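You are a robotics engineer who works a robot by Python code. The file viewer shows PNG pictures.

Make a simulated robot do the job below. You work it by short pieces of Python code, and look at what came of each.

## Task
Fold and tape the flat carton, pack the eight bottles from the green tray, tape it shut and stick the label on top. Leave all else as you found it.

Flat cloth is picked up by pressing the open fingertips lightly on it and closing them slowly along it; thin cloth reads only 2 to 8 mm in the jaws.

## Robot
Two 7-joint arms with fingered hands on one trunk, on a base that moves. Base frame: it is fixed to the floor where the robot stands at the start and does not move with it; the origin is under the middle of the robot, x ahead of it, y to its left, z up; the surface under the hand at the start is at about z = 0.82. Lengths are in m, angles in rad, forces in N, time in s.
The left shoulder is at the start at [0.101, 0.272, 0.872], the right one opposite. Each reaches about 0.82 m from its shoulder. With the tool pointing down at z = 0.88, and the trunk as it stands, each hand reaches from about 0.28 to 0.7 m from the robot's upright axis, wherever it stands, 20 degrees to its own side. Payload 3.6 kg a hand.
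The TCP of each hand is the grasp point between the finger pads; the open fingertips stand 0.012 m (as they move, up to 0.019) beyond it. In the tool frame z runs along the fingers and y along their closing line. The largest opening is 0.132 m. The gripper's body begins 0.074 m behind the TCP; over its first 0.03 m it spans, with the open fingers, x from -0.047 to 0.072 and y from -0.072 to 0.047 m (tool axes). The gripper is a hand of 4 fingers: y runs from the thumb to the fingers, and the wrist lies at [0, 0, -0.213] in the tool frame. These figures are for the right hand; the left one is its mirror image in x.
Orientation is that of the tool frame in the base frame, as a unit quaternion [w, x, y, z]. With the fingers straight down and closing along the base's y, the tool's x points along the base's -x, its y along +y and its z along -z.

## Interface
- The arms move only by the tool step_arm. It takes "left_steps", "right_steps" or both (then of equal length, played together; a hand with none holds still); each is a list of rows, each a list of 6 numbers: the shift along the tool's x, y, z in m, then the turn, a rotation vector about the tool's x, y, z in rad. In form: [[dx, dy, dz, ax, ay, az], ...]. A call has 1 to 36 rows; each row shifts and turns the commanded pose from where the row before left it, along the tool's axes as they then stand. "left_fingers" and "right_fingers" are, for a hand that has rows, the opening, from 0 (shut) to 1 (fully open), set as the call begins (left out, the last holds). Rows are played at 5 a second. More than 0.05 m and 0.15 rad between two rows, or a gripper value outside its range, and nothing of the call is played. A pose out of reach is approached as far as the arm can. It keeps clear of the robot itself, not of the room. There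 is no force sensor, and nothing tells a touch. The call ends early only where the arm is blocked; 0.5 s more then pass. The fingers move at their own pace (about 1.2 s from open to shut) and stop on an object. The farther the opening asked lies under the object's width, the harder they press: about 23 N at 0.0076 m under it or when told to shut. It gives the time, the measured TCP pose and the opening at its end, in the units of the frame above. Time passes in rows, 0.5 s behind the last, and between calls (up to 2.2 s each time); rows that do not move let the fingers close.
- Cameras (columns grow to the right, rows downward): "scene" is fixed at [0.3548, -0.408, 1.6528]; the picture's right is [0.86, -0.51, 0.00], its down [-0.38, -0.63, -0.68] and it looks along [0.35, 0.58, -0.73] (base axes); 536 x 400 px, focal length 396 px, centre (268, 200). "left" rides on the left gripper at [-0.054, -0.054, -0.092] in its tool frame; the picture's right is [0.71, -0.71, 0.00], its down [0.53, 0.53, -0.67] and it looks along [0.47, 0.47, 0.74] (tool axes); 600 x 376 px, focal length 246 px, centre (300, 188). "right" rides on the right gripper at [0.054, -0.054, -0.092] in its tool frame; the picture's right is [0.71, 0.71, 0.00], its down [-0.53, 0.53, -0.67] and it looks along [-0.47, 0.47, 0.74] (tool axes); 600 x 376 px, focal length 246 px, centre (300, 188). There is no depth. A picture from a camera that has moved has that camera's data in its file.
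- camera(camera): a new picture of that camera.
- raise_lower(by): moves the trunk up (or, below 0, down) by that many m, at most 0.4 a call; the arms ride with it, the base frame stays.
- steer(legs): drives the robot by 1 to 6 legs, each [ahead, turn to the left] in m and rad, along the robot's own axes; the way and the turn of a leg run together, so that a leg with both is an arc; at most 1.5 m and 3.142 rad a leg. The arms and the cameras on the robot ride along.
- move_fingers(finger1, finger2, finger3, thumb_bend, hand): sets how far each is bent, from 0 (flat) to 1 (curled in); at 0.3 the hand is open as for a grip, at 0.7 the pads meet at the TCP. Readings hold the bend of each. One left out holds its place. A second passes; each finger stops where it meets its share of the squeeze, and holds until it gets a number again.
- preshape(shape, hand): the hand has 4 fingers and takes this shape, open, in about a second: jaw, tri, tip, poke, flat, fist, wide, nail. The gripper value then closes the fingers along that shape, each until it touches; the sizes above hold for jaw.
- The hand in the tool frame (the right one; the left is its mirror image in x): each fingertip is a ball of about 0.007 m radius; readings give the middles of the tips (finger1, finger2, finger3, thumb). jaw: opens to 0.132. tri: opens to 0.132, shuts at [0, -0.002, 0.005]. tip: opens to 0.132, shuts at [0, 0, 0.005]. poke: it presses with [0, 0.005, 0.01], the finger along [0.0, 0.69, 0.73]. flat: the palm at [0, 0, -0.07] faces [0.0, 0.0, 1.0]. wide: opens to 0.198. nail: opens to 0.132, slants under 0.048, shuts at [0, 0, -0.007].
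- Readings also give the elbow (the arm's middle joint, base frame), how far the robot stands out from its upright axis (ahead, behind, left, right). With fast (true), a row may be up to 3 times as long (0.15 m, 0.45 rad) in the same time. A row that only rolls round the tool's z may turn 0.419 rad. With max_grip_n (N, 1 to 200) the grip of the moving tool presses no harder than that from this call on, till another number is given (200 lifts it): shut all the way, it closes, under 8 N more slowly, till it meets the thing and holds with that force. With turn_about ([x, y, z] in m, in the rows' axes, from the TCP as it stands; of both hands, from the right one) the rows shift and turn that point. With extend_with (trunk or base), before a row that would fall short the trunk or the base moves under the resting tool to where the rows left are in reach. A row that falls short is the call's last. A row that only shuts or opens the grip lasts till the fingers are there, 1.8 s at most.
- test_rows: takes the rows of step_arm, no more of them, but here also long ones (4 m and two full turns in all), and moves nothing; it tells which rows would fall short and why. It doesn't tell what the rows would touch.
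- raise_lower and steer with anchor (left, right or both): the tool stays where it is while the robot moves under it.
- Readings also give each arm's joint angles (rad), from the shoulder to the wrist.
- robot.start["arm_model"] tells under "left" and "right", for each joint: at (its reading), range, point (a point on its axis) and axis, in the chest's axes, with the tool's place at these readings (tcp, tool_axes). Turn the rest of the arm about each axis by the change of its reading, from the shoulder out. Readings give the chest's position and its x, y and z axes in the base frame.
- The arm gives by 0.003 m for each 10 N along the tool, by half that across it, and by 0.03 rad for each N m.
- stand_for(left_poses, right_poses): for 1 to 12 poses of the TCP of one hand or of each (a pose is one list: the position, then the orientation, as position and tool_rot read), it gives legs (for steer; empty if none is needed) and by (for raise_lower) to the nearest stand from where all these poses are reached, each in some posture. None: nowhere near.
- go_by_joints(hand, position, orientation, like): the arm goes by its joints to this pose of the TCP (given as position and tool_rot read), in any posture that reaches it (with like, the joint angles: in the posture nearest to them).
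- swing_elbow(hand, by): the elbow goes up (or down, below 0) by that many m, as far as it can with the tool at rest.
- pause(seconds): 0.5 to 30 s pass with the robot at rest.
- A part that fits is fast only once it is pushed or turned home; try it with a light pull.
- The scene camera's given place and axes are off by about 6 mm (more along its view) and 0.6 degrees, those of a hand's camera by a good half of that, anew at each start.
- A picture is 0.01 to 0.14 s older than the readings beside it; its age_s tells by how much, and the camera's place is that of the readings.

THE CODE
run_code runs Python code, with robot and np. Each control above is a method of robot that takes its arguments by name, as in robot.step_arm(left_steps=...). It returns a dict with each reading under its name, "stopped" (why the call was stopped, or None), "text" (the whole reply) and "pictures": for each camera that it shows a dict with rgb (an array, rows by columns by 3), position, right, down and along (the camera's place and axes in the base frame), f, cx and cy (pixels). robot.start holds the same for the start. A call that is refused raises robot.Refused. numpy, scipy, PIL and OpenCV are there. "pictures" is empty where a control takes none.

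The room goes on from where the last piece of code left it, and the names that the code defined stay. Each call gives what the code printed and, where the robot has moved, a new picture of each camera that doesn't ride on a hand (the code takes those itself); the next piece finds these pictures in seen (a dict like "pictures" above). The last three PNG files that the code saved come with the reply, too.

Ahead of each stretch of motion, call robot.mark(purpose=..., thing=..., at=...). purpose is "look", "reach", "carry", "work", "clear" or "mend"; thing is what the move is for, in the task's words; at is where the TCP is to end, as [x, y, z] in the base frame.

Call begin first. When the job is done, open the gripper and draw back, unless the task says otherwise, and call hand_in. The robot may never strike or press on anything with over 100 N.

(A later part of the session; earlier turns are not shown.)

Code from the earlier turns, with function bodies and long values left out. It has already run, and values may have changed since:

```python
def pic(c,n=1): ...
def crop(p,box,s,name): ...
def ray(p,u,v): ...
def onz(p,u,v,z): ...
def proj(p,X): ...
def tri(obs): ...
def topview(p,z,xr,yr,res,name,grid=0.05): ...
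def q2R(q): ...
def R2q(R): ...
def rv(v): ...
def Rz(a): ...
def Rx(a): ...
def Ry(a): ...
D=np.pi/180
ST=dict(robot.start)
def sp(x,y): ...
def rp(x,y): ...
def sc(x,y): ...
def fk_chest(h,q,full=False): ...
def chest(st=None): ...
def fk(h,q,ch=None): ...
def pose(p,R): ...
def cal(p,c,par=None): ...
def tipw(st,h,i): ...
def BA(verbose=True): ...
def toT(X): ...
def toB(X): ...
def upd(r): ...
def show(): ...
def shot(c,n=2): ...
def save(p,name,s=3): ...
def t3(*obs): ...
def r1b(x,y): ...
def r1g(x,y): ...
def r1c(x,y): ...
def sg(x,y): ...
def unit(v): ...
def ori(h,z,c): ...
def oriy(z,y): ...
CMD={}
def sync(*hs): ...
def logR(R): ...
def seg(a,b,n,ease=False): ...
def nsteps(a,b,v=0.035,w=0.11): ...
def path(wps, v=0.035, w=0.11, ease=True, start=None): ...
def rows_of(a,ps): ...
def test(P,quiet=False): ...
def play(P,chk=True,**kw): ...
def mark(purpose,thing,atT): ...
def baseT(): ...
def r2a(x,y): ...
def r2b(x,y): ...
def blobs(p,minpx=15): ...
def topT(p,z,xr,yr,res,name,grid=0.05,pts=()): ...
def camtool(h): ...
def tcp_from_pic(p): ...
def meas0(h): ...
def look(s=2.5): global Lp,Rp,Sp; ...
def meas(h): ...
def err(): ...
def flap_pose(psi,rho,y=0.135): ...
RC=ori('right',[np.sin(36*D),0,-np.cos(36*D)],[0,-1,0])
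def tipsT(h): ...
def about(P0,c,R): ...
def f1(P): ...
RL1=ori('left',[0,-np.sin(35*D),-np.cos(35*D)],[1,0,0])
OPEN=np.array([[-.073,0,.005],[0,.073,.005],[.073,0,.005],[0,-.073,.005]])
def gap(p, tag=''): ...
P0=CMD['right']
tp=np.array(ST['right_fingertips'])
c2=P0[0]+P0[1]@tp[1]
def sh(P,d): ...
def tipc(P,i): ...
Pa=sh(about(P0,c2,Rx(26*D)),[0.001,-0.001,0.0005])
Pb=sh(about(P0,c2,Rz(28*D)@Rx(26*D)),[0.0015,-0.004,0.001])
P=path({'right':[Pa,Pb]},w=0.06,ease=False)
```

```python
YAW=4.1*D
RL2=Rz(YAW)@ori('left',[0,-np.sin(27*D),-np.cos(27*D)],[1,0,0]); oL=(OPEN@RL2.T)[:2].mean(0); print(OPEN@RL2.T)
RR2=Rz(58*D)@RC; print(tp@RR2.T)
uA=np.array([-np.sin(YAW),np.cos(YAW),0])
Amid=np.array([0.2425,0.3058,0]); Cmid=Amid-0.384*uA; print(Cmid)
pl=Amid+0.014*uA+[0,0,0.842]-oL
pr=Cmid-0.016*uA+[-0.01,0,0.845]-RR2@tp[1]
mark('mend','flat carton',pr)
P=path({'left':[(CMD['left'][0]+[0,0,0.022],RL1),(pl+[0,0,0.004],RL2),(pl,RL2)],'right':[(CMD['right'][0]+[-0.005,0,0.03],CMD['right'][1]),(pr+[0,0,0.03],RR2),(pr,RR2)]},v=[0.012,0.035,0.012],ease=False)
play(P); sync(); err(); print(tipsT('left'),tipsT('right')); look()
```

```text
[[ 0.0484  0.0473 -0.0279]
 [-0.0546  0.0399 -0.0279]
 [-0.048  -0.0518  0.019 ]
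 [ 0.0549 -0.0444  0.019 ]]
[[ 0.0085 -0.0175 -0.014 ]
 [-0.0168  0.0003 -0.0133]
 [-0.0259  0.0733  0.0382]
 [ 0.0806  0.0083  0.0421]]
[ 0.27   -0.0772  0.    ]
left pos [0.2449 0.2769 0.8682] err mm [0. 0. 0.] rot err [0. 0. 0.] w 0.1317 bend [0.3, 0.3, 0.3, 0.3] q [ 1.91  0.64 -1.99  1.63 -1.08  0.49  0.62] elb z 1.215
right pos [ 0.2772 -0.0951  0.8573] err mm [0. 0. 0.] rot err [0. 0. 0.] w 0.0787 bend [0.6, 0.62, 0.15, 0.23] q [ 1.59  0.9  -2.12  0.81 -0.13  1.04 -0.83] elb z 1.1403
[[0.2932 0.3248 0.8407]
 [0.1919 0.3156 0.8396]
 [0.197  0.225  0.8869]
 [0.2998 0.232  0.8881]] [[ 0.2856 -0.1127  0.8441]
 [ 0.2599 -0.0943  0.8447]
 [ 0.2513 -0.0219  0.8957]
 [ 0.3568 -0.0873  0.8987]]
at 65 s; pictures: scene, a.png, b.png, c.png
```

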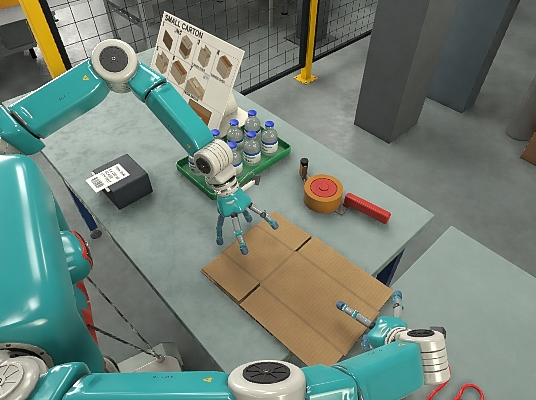

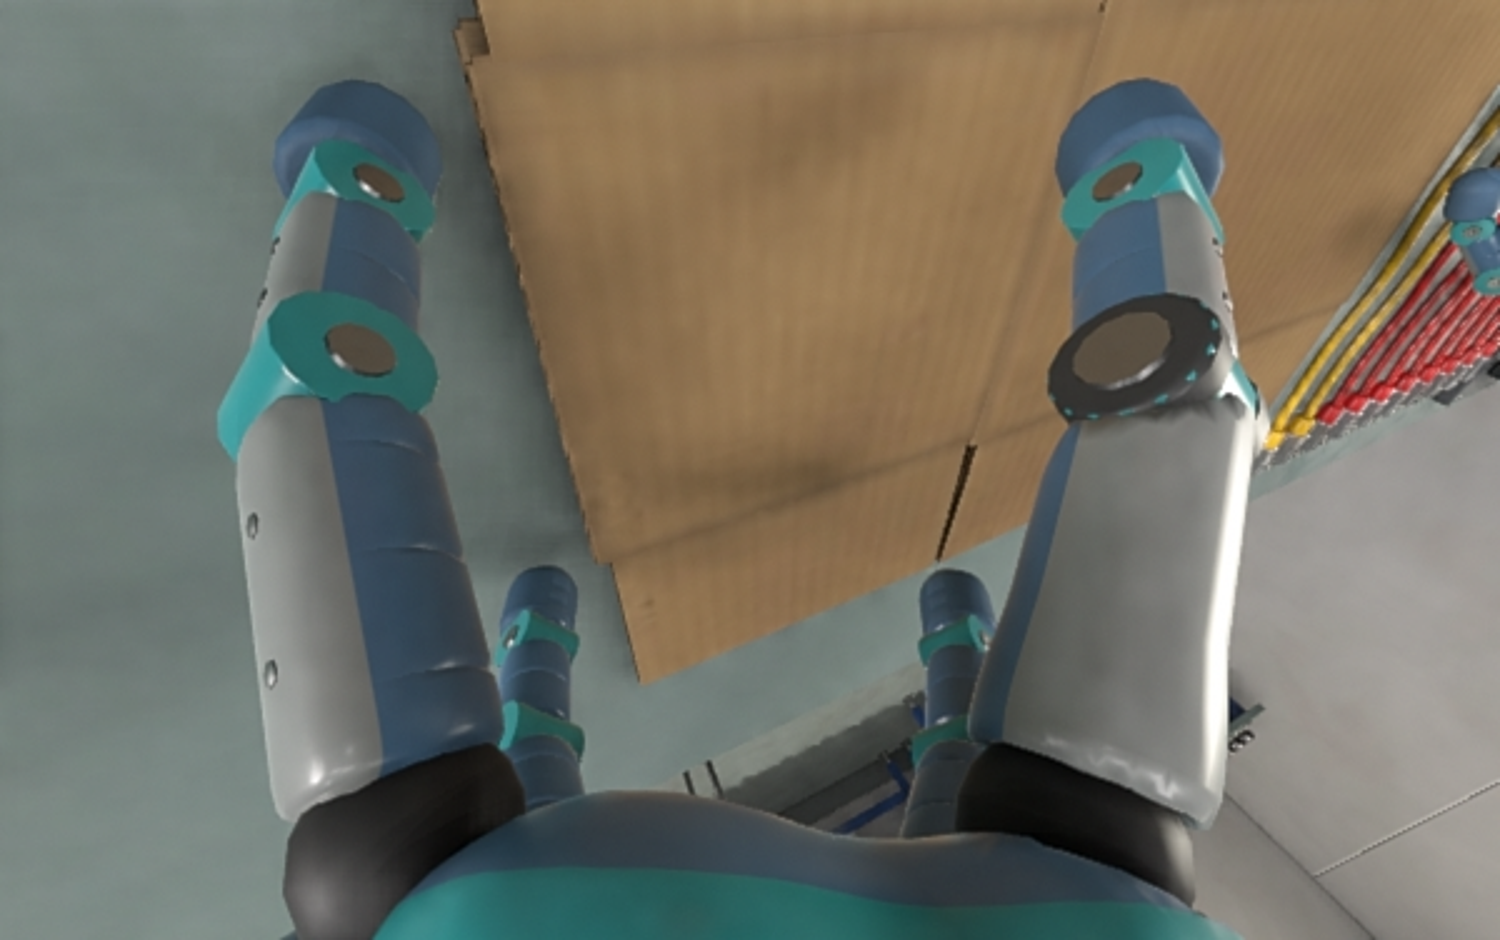

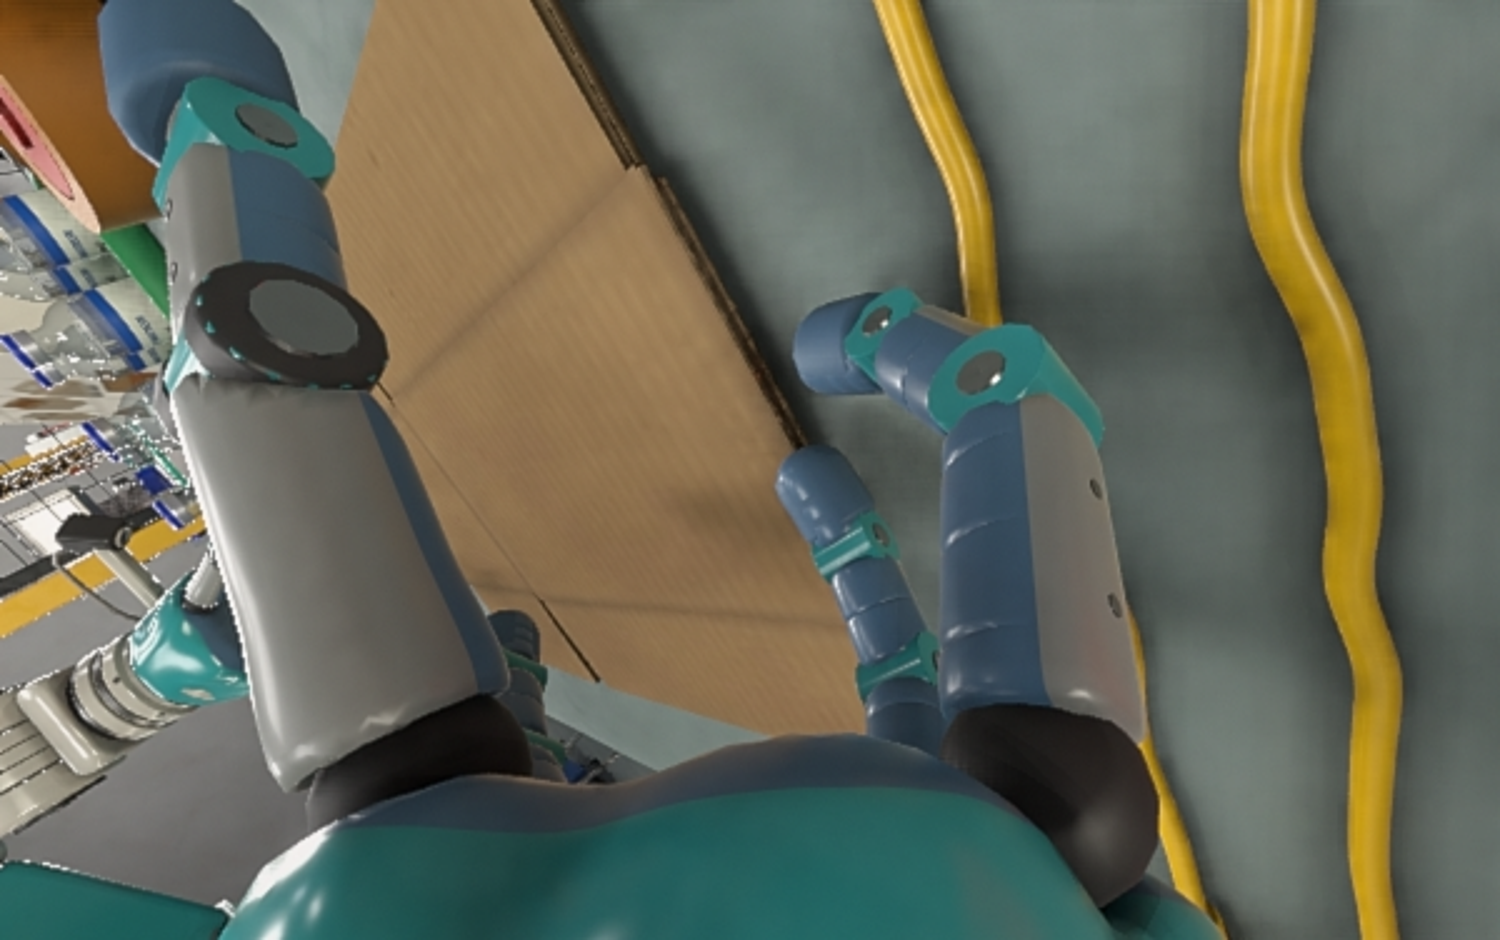

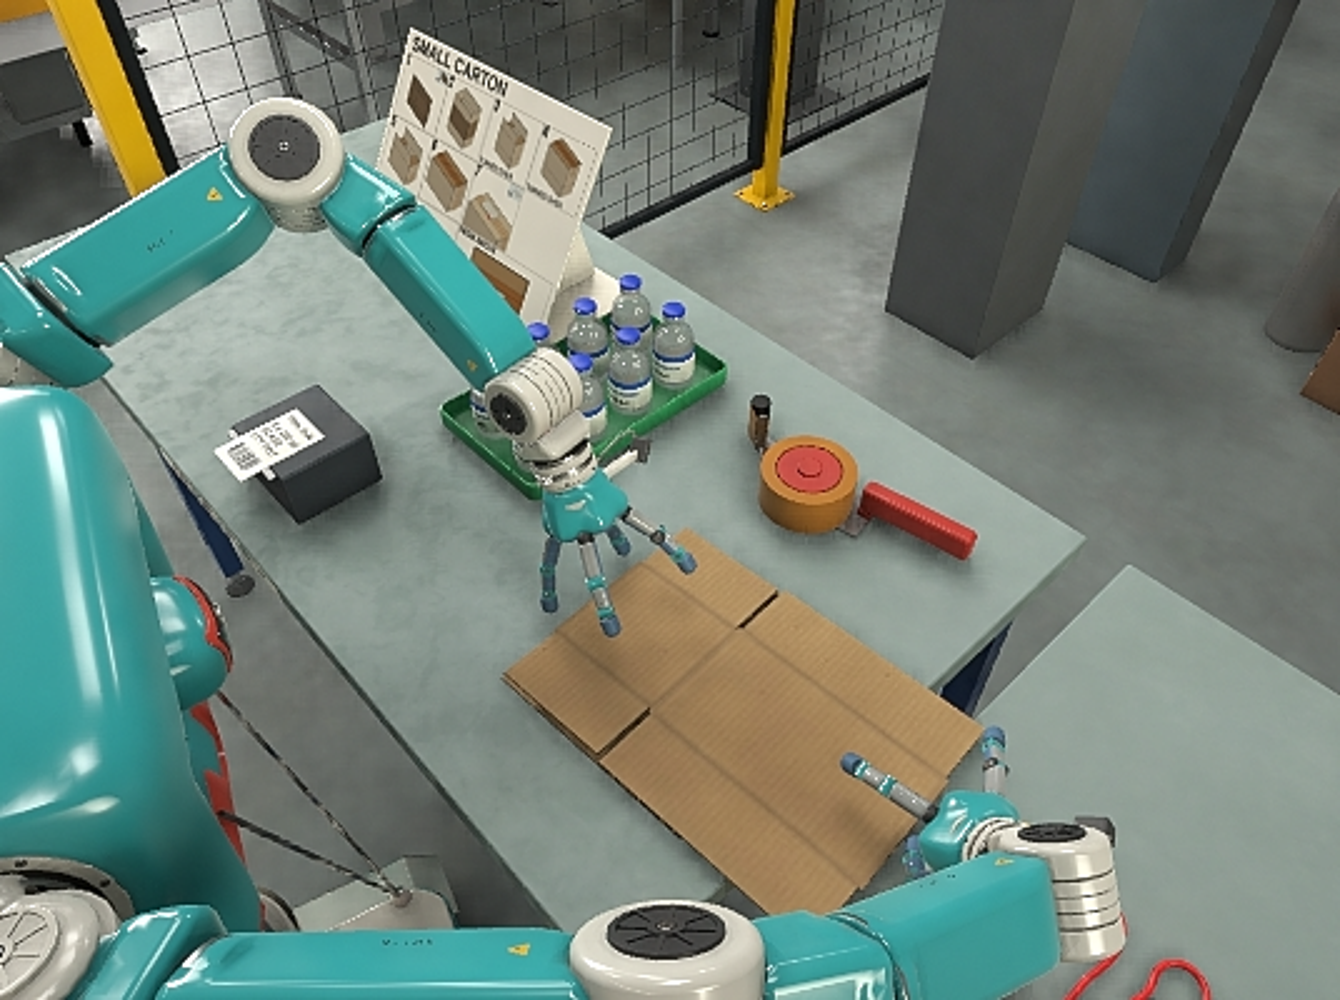

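```python
look()
show()
```

```text
left T [0.2449 0.2769 0.8682] z [ 0.0335 -0.4577 -0.8885] x [-0.6621 -0.6761  0.3233] q [ 1.91  0.64 -1.99  1.63 -1.08  0.49  0.62] w 0.1317 elbow [0.1691 0.6122 1.215 ]
right T [ 0.2772 -0.0951  0.8573] z [ 0.3076  0.5003 -0.8094] x [ 0.2977 -0.8585 -0.4175] q [ 1.59  0.9  -2.12  0.81 -0.13  1.04 -0.83] w 0.0787 elbow [-0.0415 -0.1098  1.1403]
stopped None t 65.4 base [-0.2455  0.3858  0.    ] -14.980450991271857 chest [-0.2361  0.3837  1.0965] [ 0.997 -0.056 -0.051] [0.718, 0.25, 0.394, 0.513] [-0.373, 0.303]
at 65 s; pictures: a.png, b.png, c.png
```

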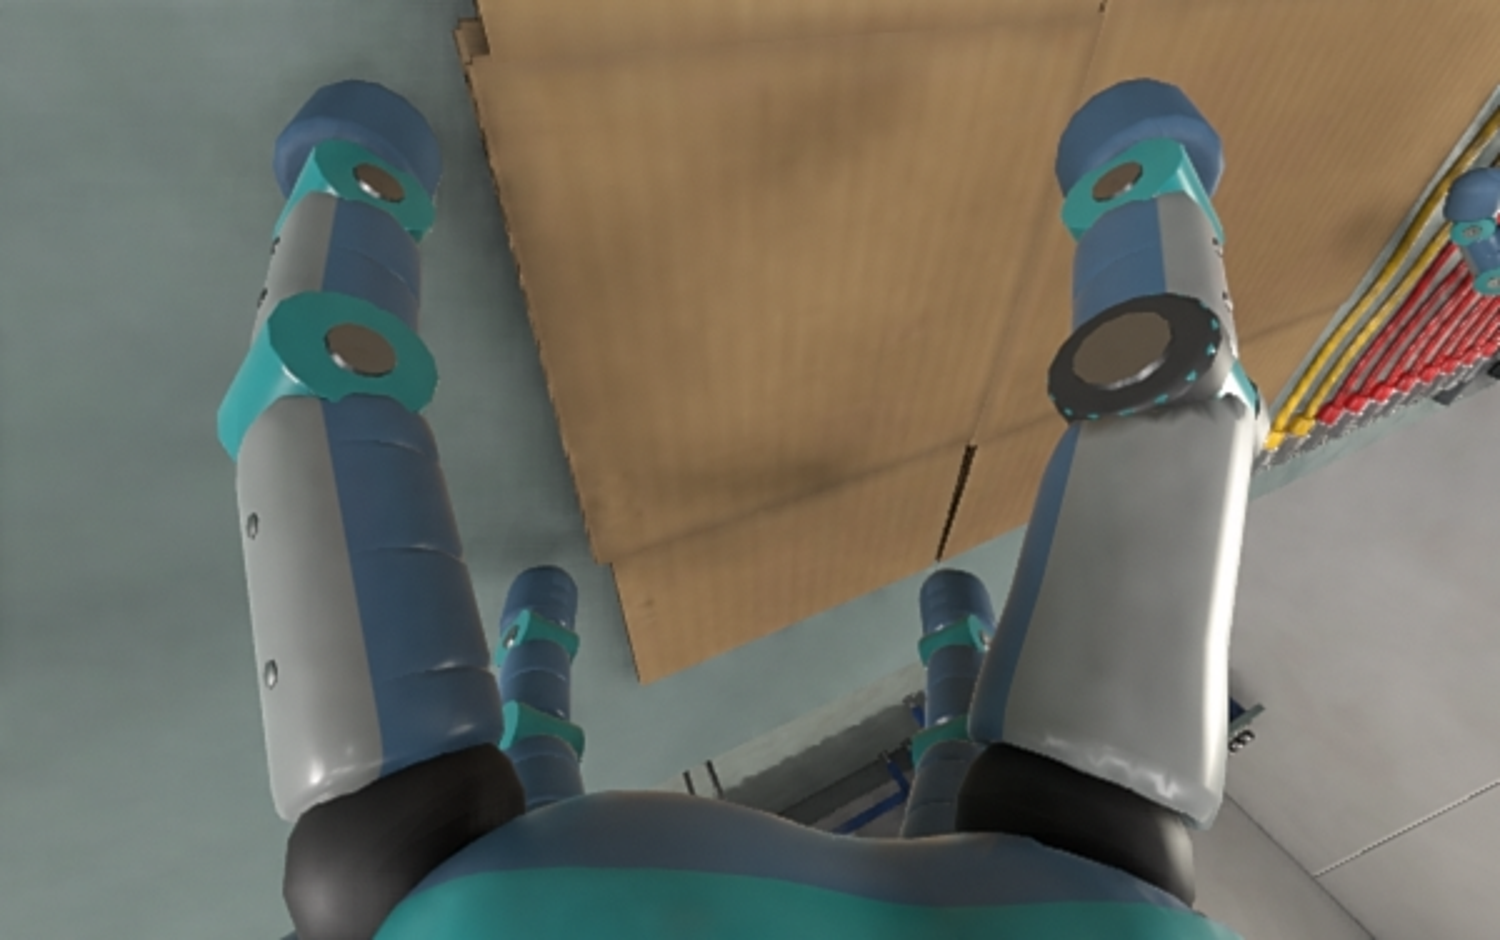

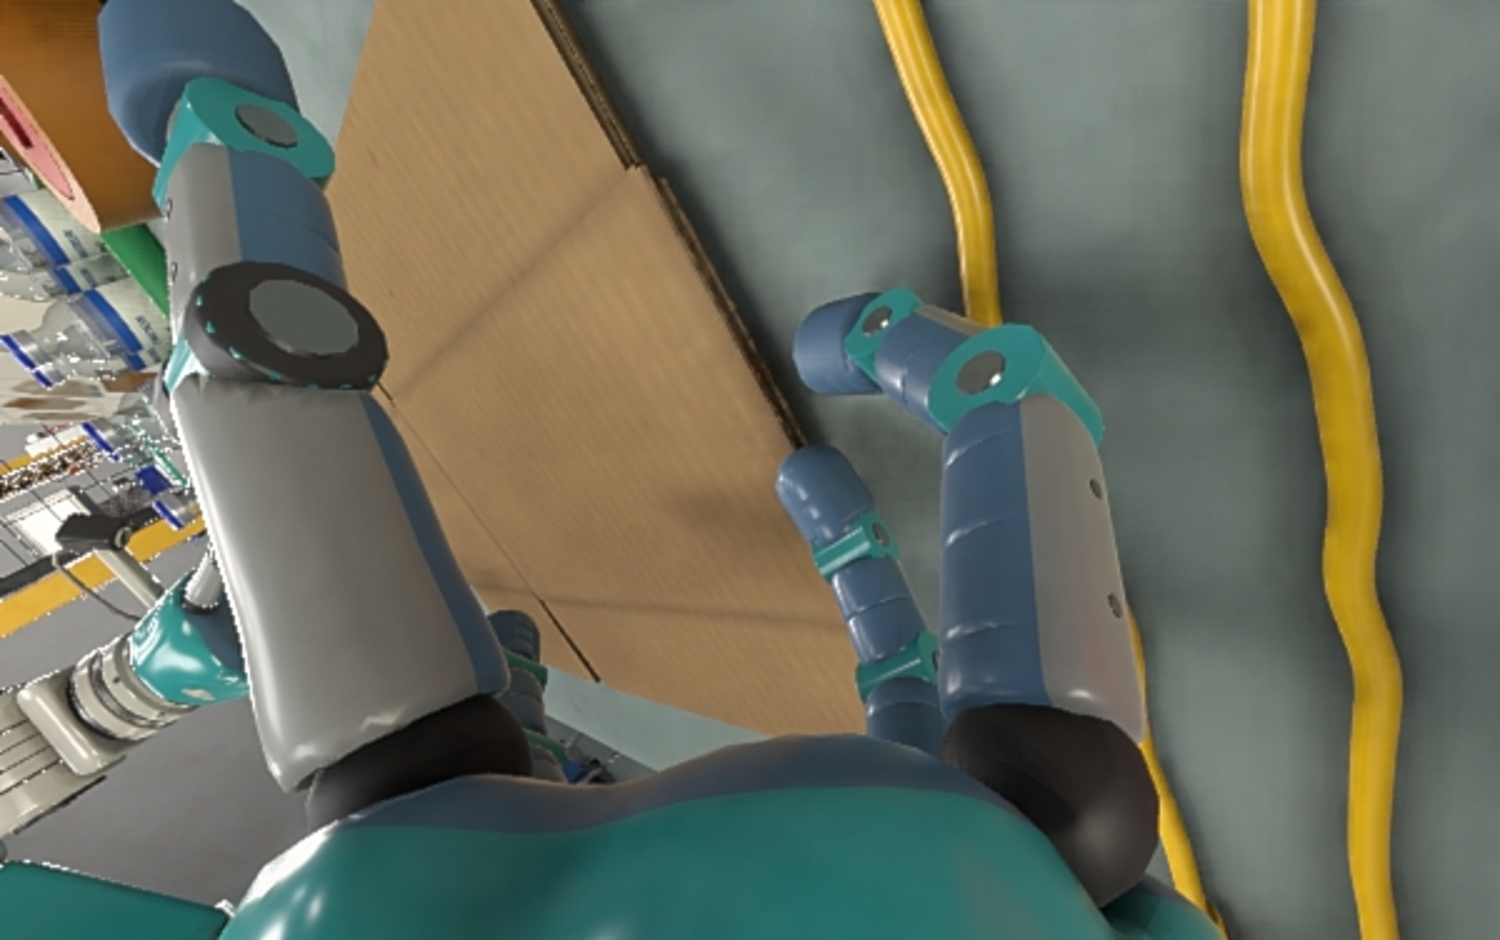

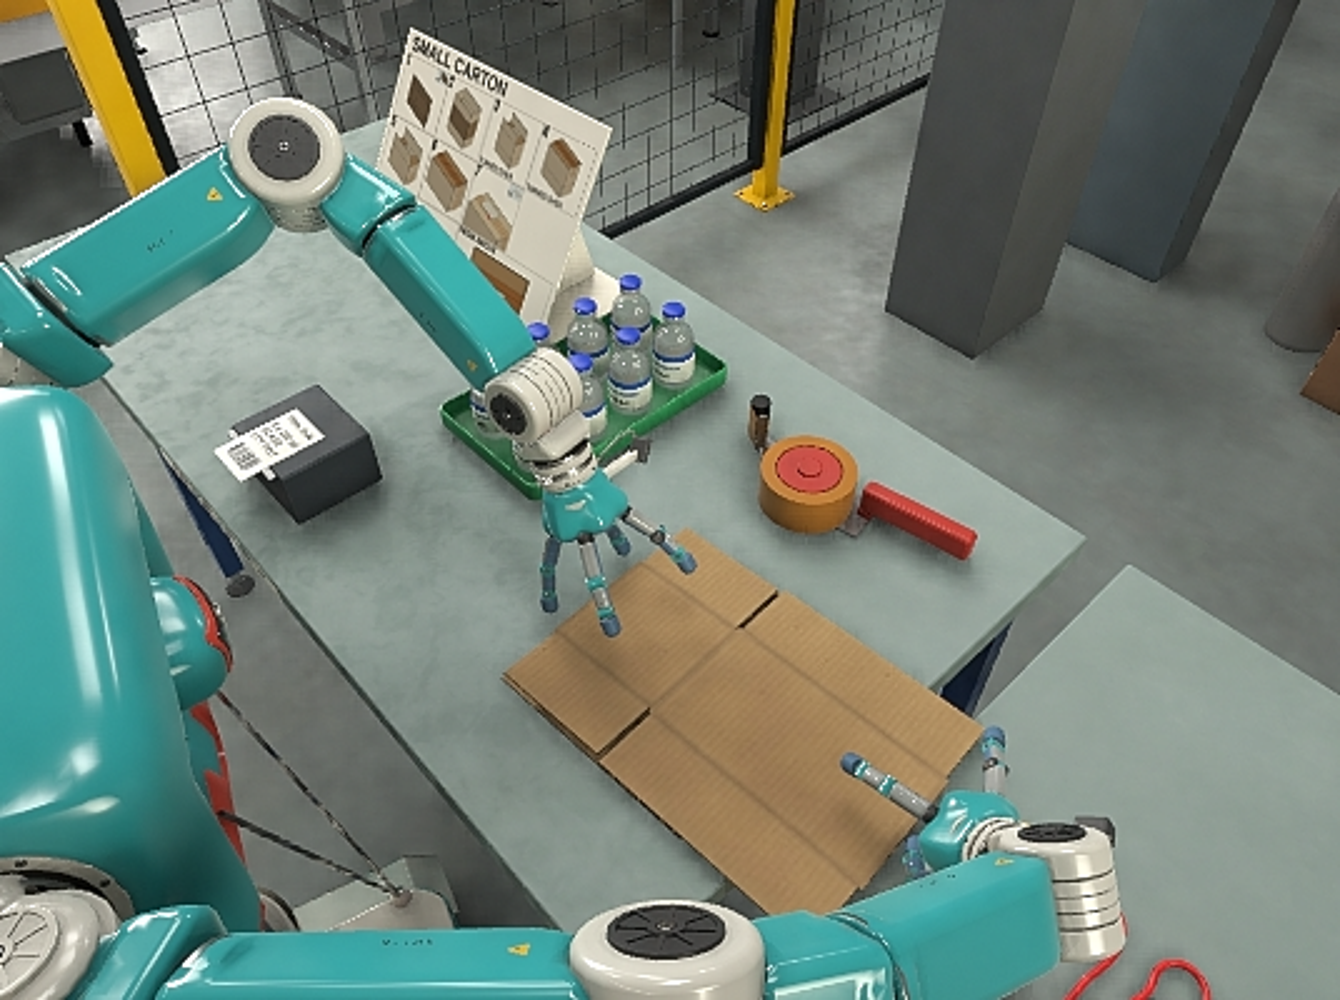

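```python
print(uA,YAW,Amid,Cmid,oL)
print(np.round(tipsT('left'),4)); print(np.round(tipsT('right'),4))
print(tp)
print(np.array(ST['left_fingertips']))
print(CMD['left'][0],CMD['right'][0])
err()
```

```text
[-0.0715  0.9974  0.    ] 0.0715584993317675 [0.2425 0.3058 0.    ] [ 0.27   -0.0772  0.    ] [-0.0031  0.0436 -0.0279]
[[0.2932 0.3248 0.8407]
 [0.1919 0.3156 0.8396]
 [0.197  0.225  0.8869]
 [0.2998 0.232  0.8881]]
[[ 0.2856 -0.1127  0.8441]
 [ 0.2599 -0.0943  0.8447]
 [ 0.2513 -0.0219  0.8957]
 [ 0.3568 -0.0873  0.8987]]
[[ 0.0234  0.0001  0.0052]
 [ 0.0003  0.0207  0.0057]
 [-0.0866 -0.0006 -0.0024]
 [-0.0007 -0.0912 -0.0048]]
[[-0.0733  0.0005  0.0041]
 [-0.0004  0.0713  0.0059]
 [ 0.0728 -0.0002  0.0055]
 [ 0.0004 -0.0735  0.0047]]
[0.2449 0.2769 0.8682] [ 0.2772 -0.0951  0.8573]
left pos [0.2449 0.2769 0.8682] err mm [0. 0. 0.] rot err [0. 0. 0.] w 0.1317 bend [0.3, 0.3, 0.3, 0.3] q [ 1.91  0.64 -1.99  1.63 -1.08  0.49  0.62] elb z 1.215
right pos [ 0.2772 -0.0951  0.8573] err mm [0. 0. 0.] rot err [0. 0. 0.] w 0.0787 bend [0.6, 0.62, 0.15, 0.23] q [ 1.59  0.9  -2.12  0.81 -0.13  1.04 -0.83] elb z 1.1403
at 65 s; pictures: none, as the robot has not moved
```

```python
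tl=np.array(ST['left_fingertips'])
nA=np.array([uA[1],-uA[0],0])
# level the two lower tips and line them up with the fold
RLa=RL2.copy()
d=RLa@(tl[0]-tl[1]); 
ax=np.cross(unit(d),nA); RLa=rv(ax)@RLa
oT=(tl[0]+tl[1])/2
def Lat(m,R): return (np.asarray(m,float)-R@oT,R)
def Rat(m,R): return (np.asarray(m,float)-R@tp[1],R)
Z=np.array([0,0,1.])
print(RLa@(tl[0]-tl[1]))
mark('work','flat carton',Lat(Amid+uA*0.003+Z*0.8273,RLa)[0])
P=path({'left':[Lat(Amid+uA*0.012+Z*0.8275,RLa),Lat(Amid+uA*0.0035+Z*0.8273,RLa)],
        'right':[Rat(Cmid-uA*0.012+Z*0.8286,RR2),Rat(Cmid-uA*0.0035+Z*0.8286,RR2)]},v=[0.006,0.003],ease=False)
play(P); err()
print(np.round(tipsT('left')[:2],4)); print(np.round(tipsT('right')[:2],4))
look()
```

```text
[0.1014 0.0073 0.    ]
left pos [0.2435 0.2678 0.8555] err mm [-0.5  2.   0.4] rot err [0.009 0.002 0.003] w 0.1317 bend [0.28, 0.3, 0.3, 0.3] q [ 1.87  0.59 -1.97  1.57 -1.07  0.52  0.59] elb z 1.1992
right pos [ 0.2876 -0.0828  0.841 ] err mm [ 0.6 -1.8 -1. ] rot err [-0.002  0.001 -0.   ] w 0.0787 bend [0.6, 0.62, 0.15, 0.23] q [ 1.56  0.85 -2.11  0.76 -0.14  1.03 -0.82] elb z 1.1244
[[0.2933 0.3157 0.8276]
 [0.1887 0.3083 0.8288]]
[[ 0.2964 -0.101   0.827 ]
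 [ 0.2703 -0.082   0.8283]]
at 67 s; pictures: scene, a.png, b.png, c.png
```

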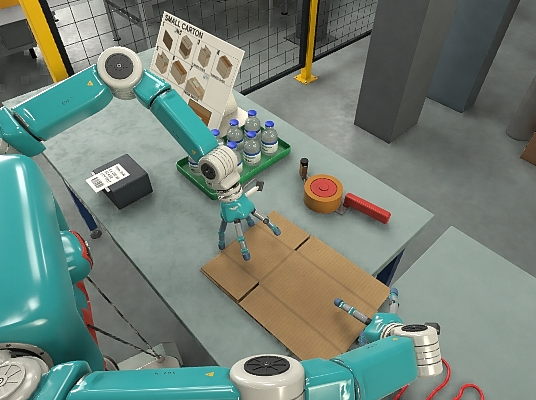

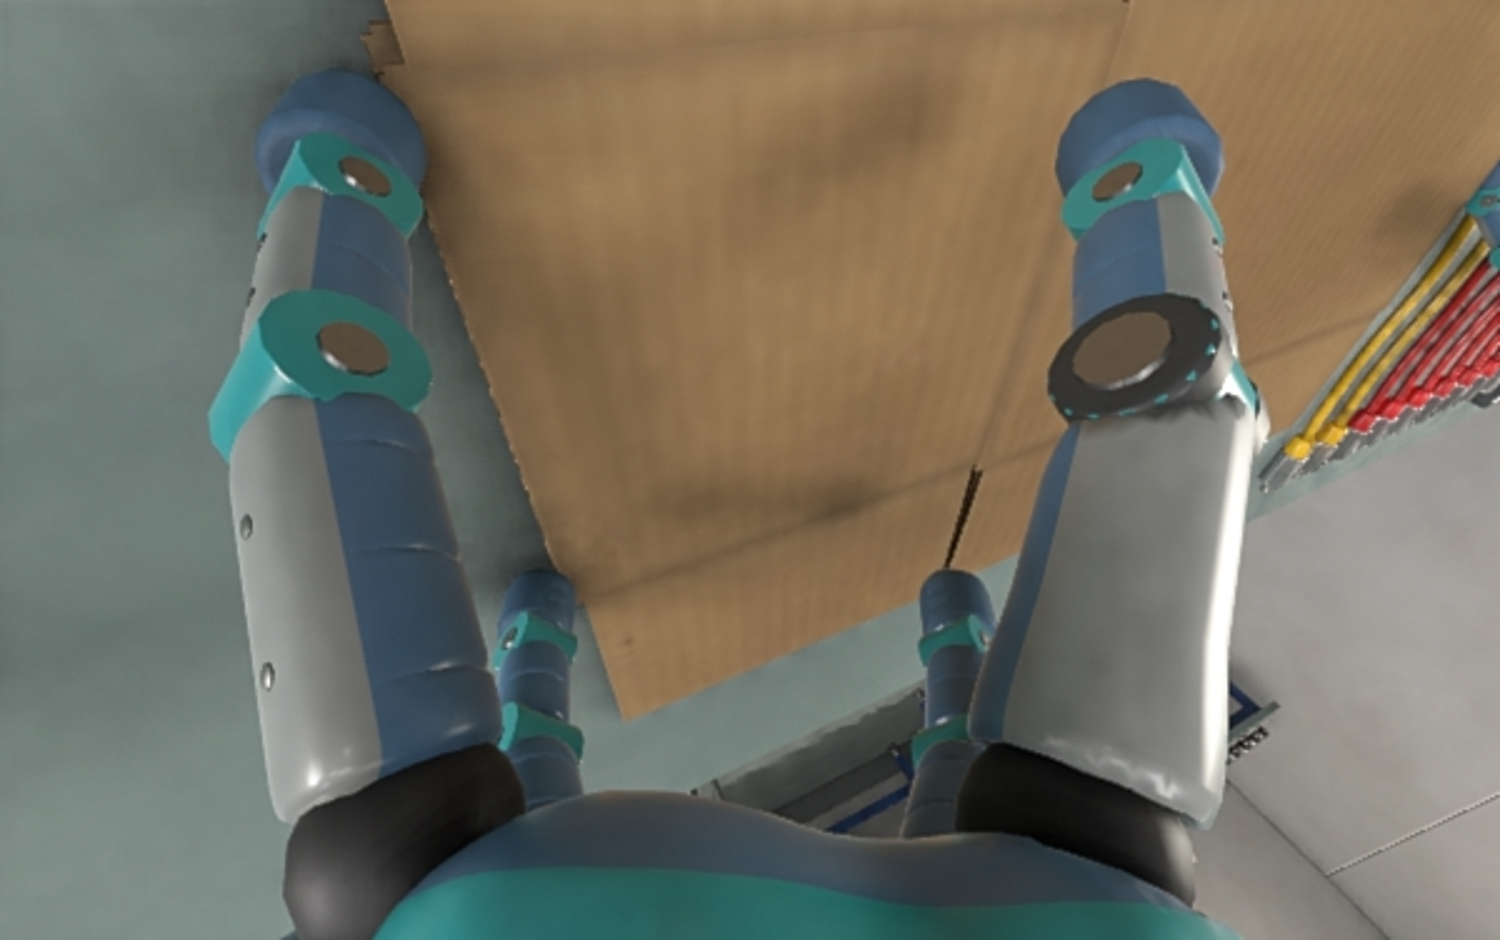

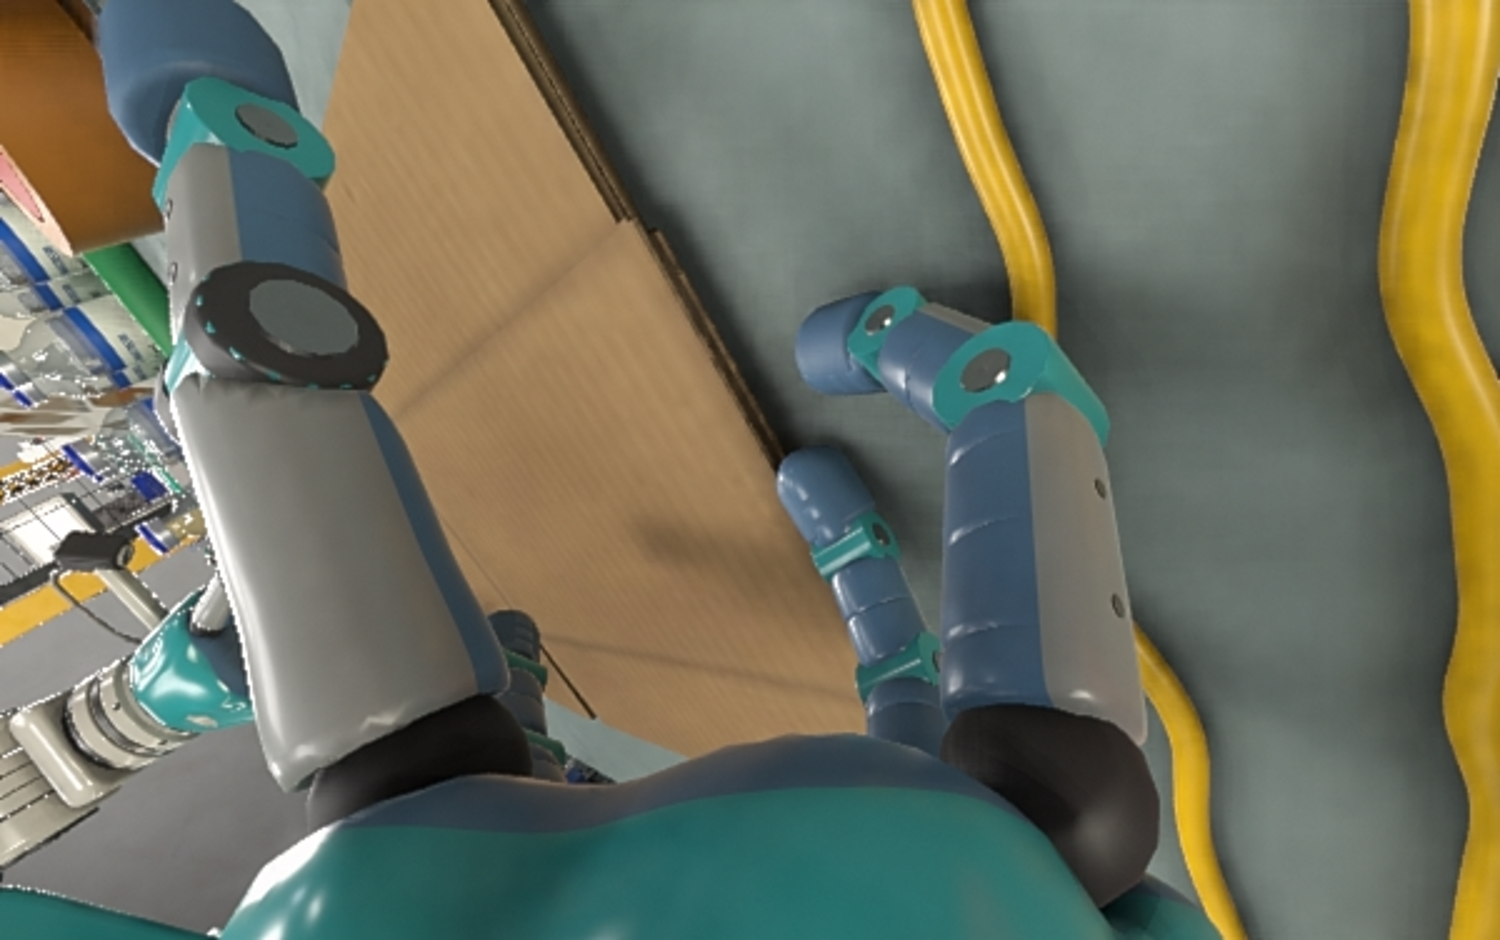

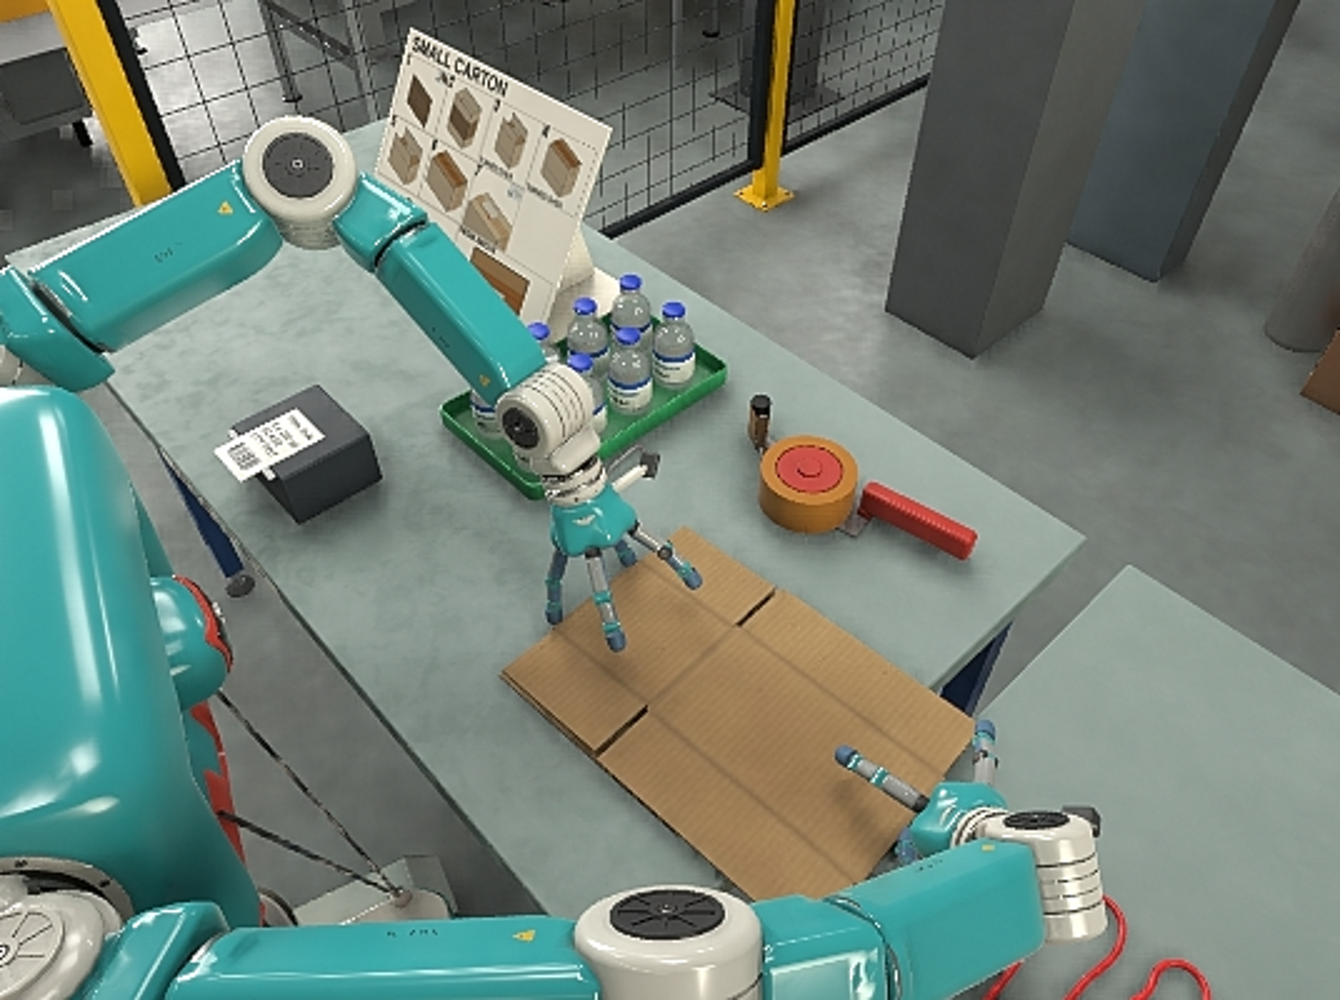

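```python
def RLt(t): return rv(nA*-(t-27)*D)@RLa
mA=Amid+uA*0.0005+Z*0.8273; mC=Cmid-uA*0.0005+Z*0.8286
print(RLt(62)[:,2])
Lw=[Lat(mA,RLa),Lat(mA+Z*0.012,RLt(33)),Lat(mA+Z*0.038,RLt(60))]
Rw=[Rat(mC,RR2),Rat(mC+Z*0.011,RR2),Rat(mC+Z*0.036,RR2)]
# dense, about the tip line
L=[Lat(mA+uA*0.0015,RLa),Lat(mA,RLa)]; Rr=[Rat(mC-uA*0.0015,RR2),Rat(mC,RR2)]
for s in np.linspace(0,1,11)[1:]:
    L.append(Lat(mA+Z*0.038*s,RLt(27+33*s))); Rr.append(Rat(mC+Z*0.036*s,RR2))
P={'left':L,'right':Rr}
test(P)
print(L[-1][0]-L[-1][1][:,2]*0.213)
```

```text
[ 0.0455 -0.8818 -0.4695]
12 rows; every row is in reach
left fingertips at the last pose, as now bent (base frame): [[0.679, 0.19, 0.864], [0.578, 0.163, 0.865], [0.591, 0.113, 0.954], [0.691, 0.139, 0.955]]
right fingertips at the last pose, as now bent (base frame): [[0.762, -0.206, 0.864], [0.734, -0.193, 0.865], [0.709, -0.123, 0.916], [0.827, -0.166, 0.919]]
[0.2332 0.4691 1.0189]
at 67 s; pictures: scene
```

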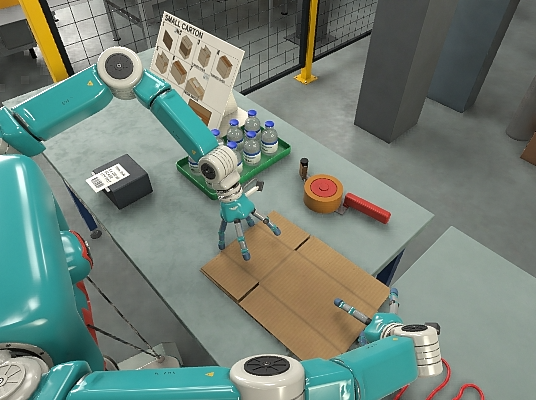

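```python
mark('work','flat carton',L[-1][0])
play(P); err()
print(np.round(tipsT('left')[:2],4)); print(np.round(tipsT('right')[:2],4))
look()
```

```text
left pos [0.2418 0.2845 0.9118] err mm [-0.9 -0.4 -0.5] rot err [0.005 0.001 0.001] w 0.1317 bend [0.3, 0.3, 0.3, 0.3] q [ 1.54  0.94 -1.68  1.85 -1.14  0.13  0.33] elb z 1.1359
right pos [ 0.2873 -0.078   0.8769] err mm [ 0.5  0.  -1.1] rot err [0.003 0.002 0.002] w 0.0786 bend [0.6, 0.62, 0.15, 0.23] q [ 1.63  0.9  -2.12  0.83 -0.16  1.04 -0.77] elb z 1.1491
[[0.2917 0.3092 0.8643]
 [0.1887 0.3033 0.865 ]]
[[ 0.2949 -0.0949  0.8632]
 [ 0.2699 -0.0772  0.8642]]
at 70 s; pictures: scene, a.png, b.png, c.png
```

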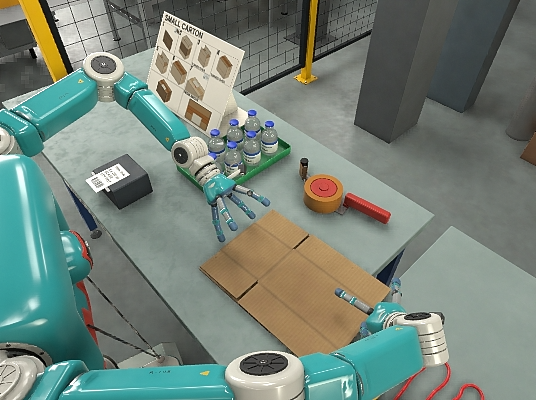

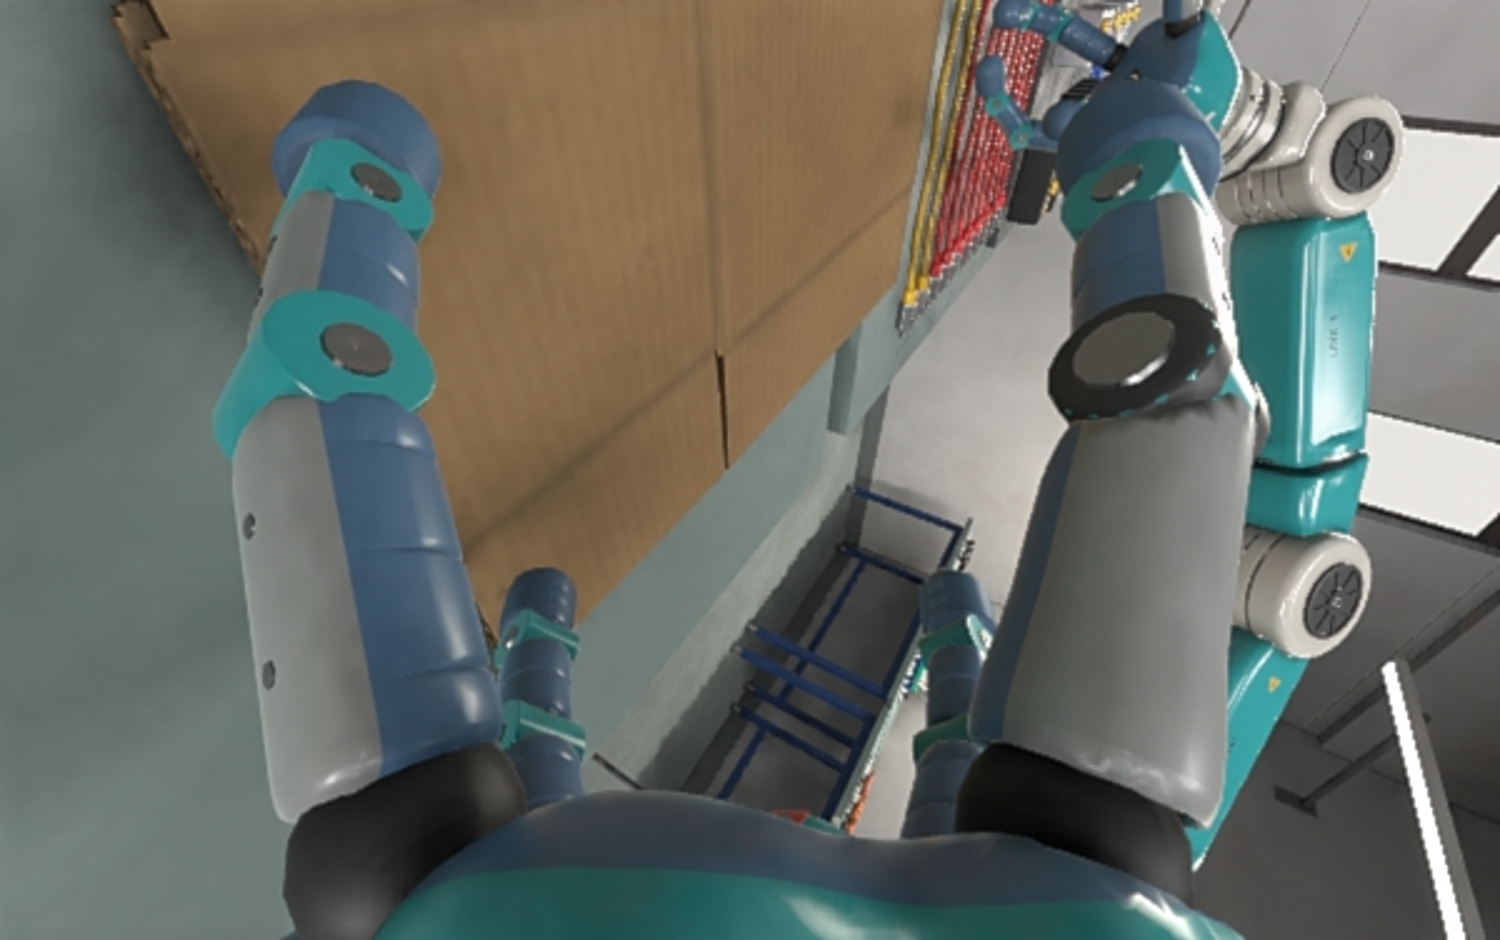

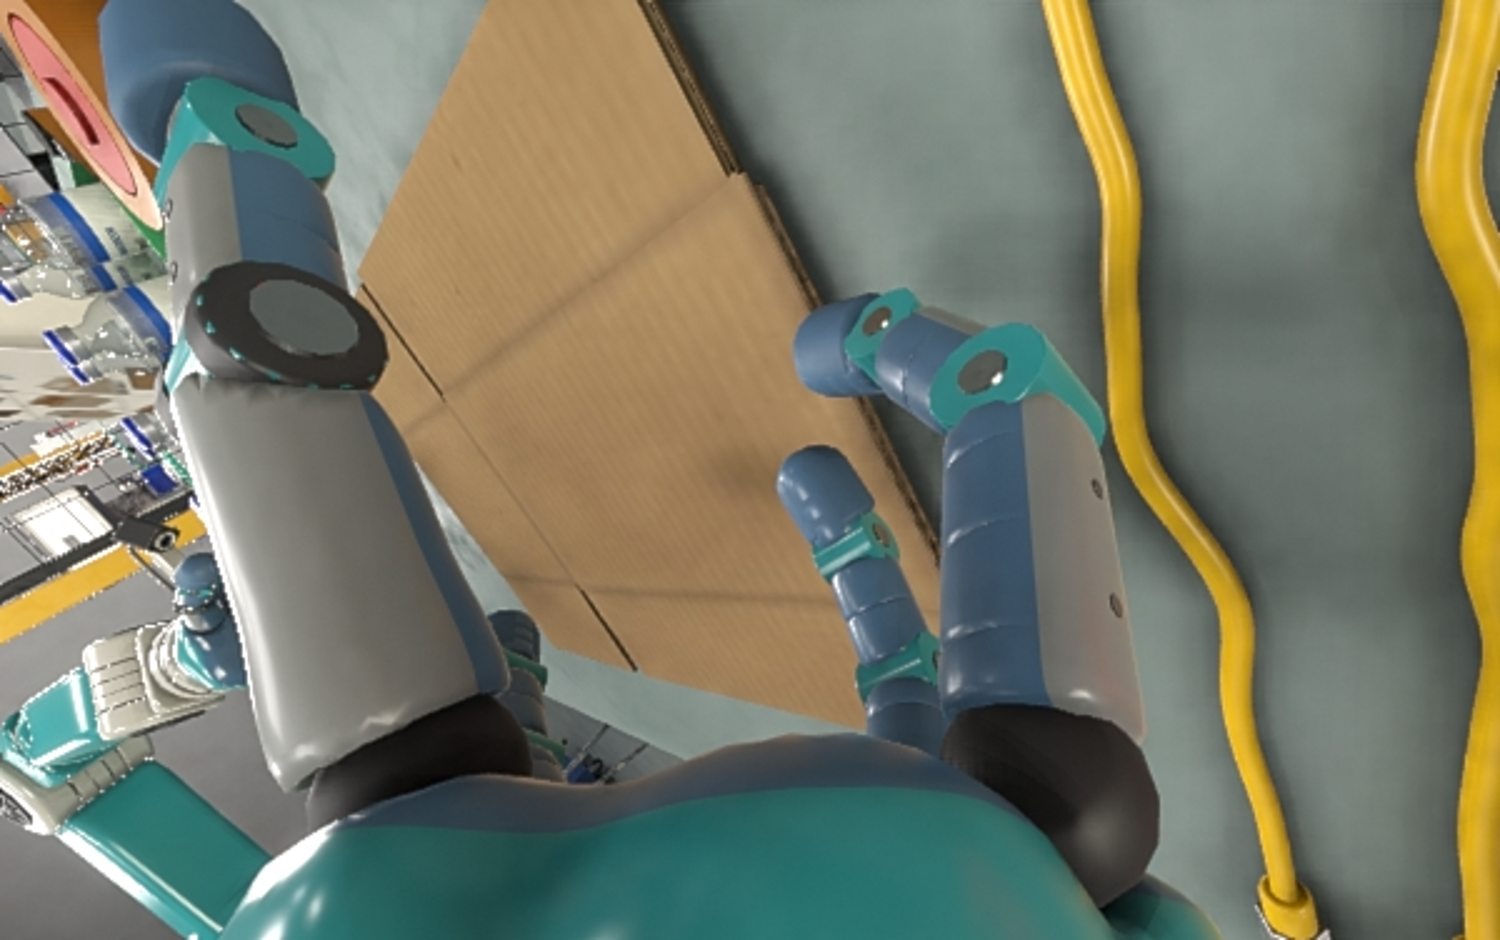

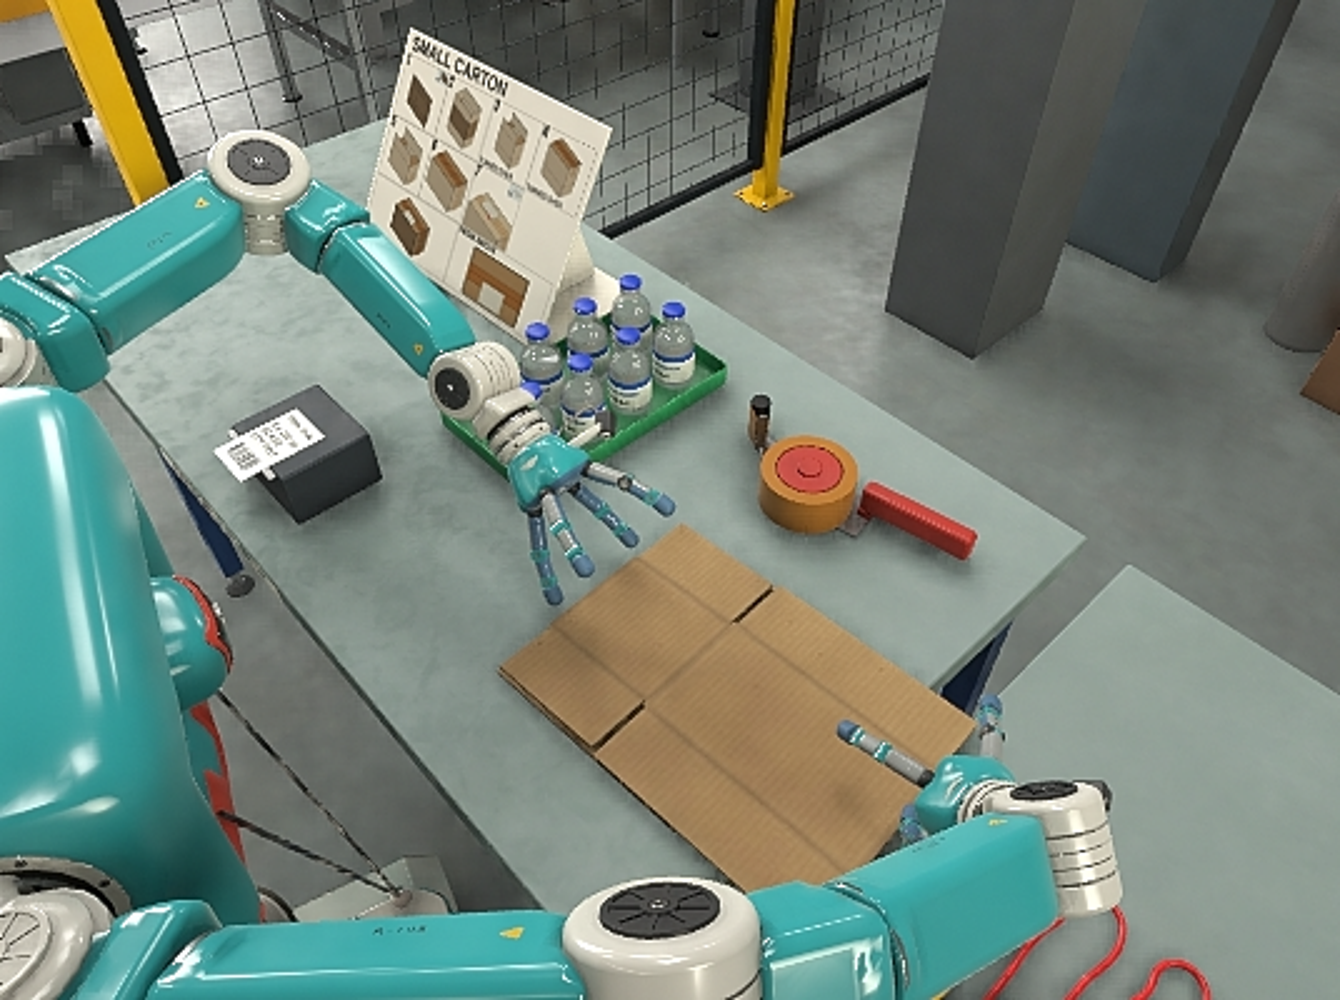

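```python
topT(Lp,0.827,(0.08,0.40),(0.12,0.36),0.0003,'a.png',0.02)
topT(Sp,0.828,(0.05,0.45),(-0.12,0.38),0.0005,'b.png',0.05)
topT(Rp,0.831,(0.10,0.44),(-0.14,0.2),0.0004,'c.png',0.02)
```

```text
at 70 s; pictures: a.png, b.png, c.png
```

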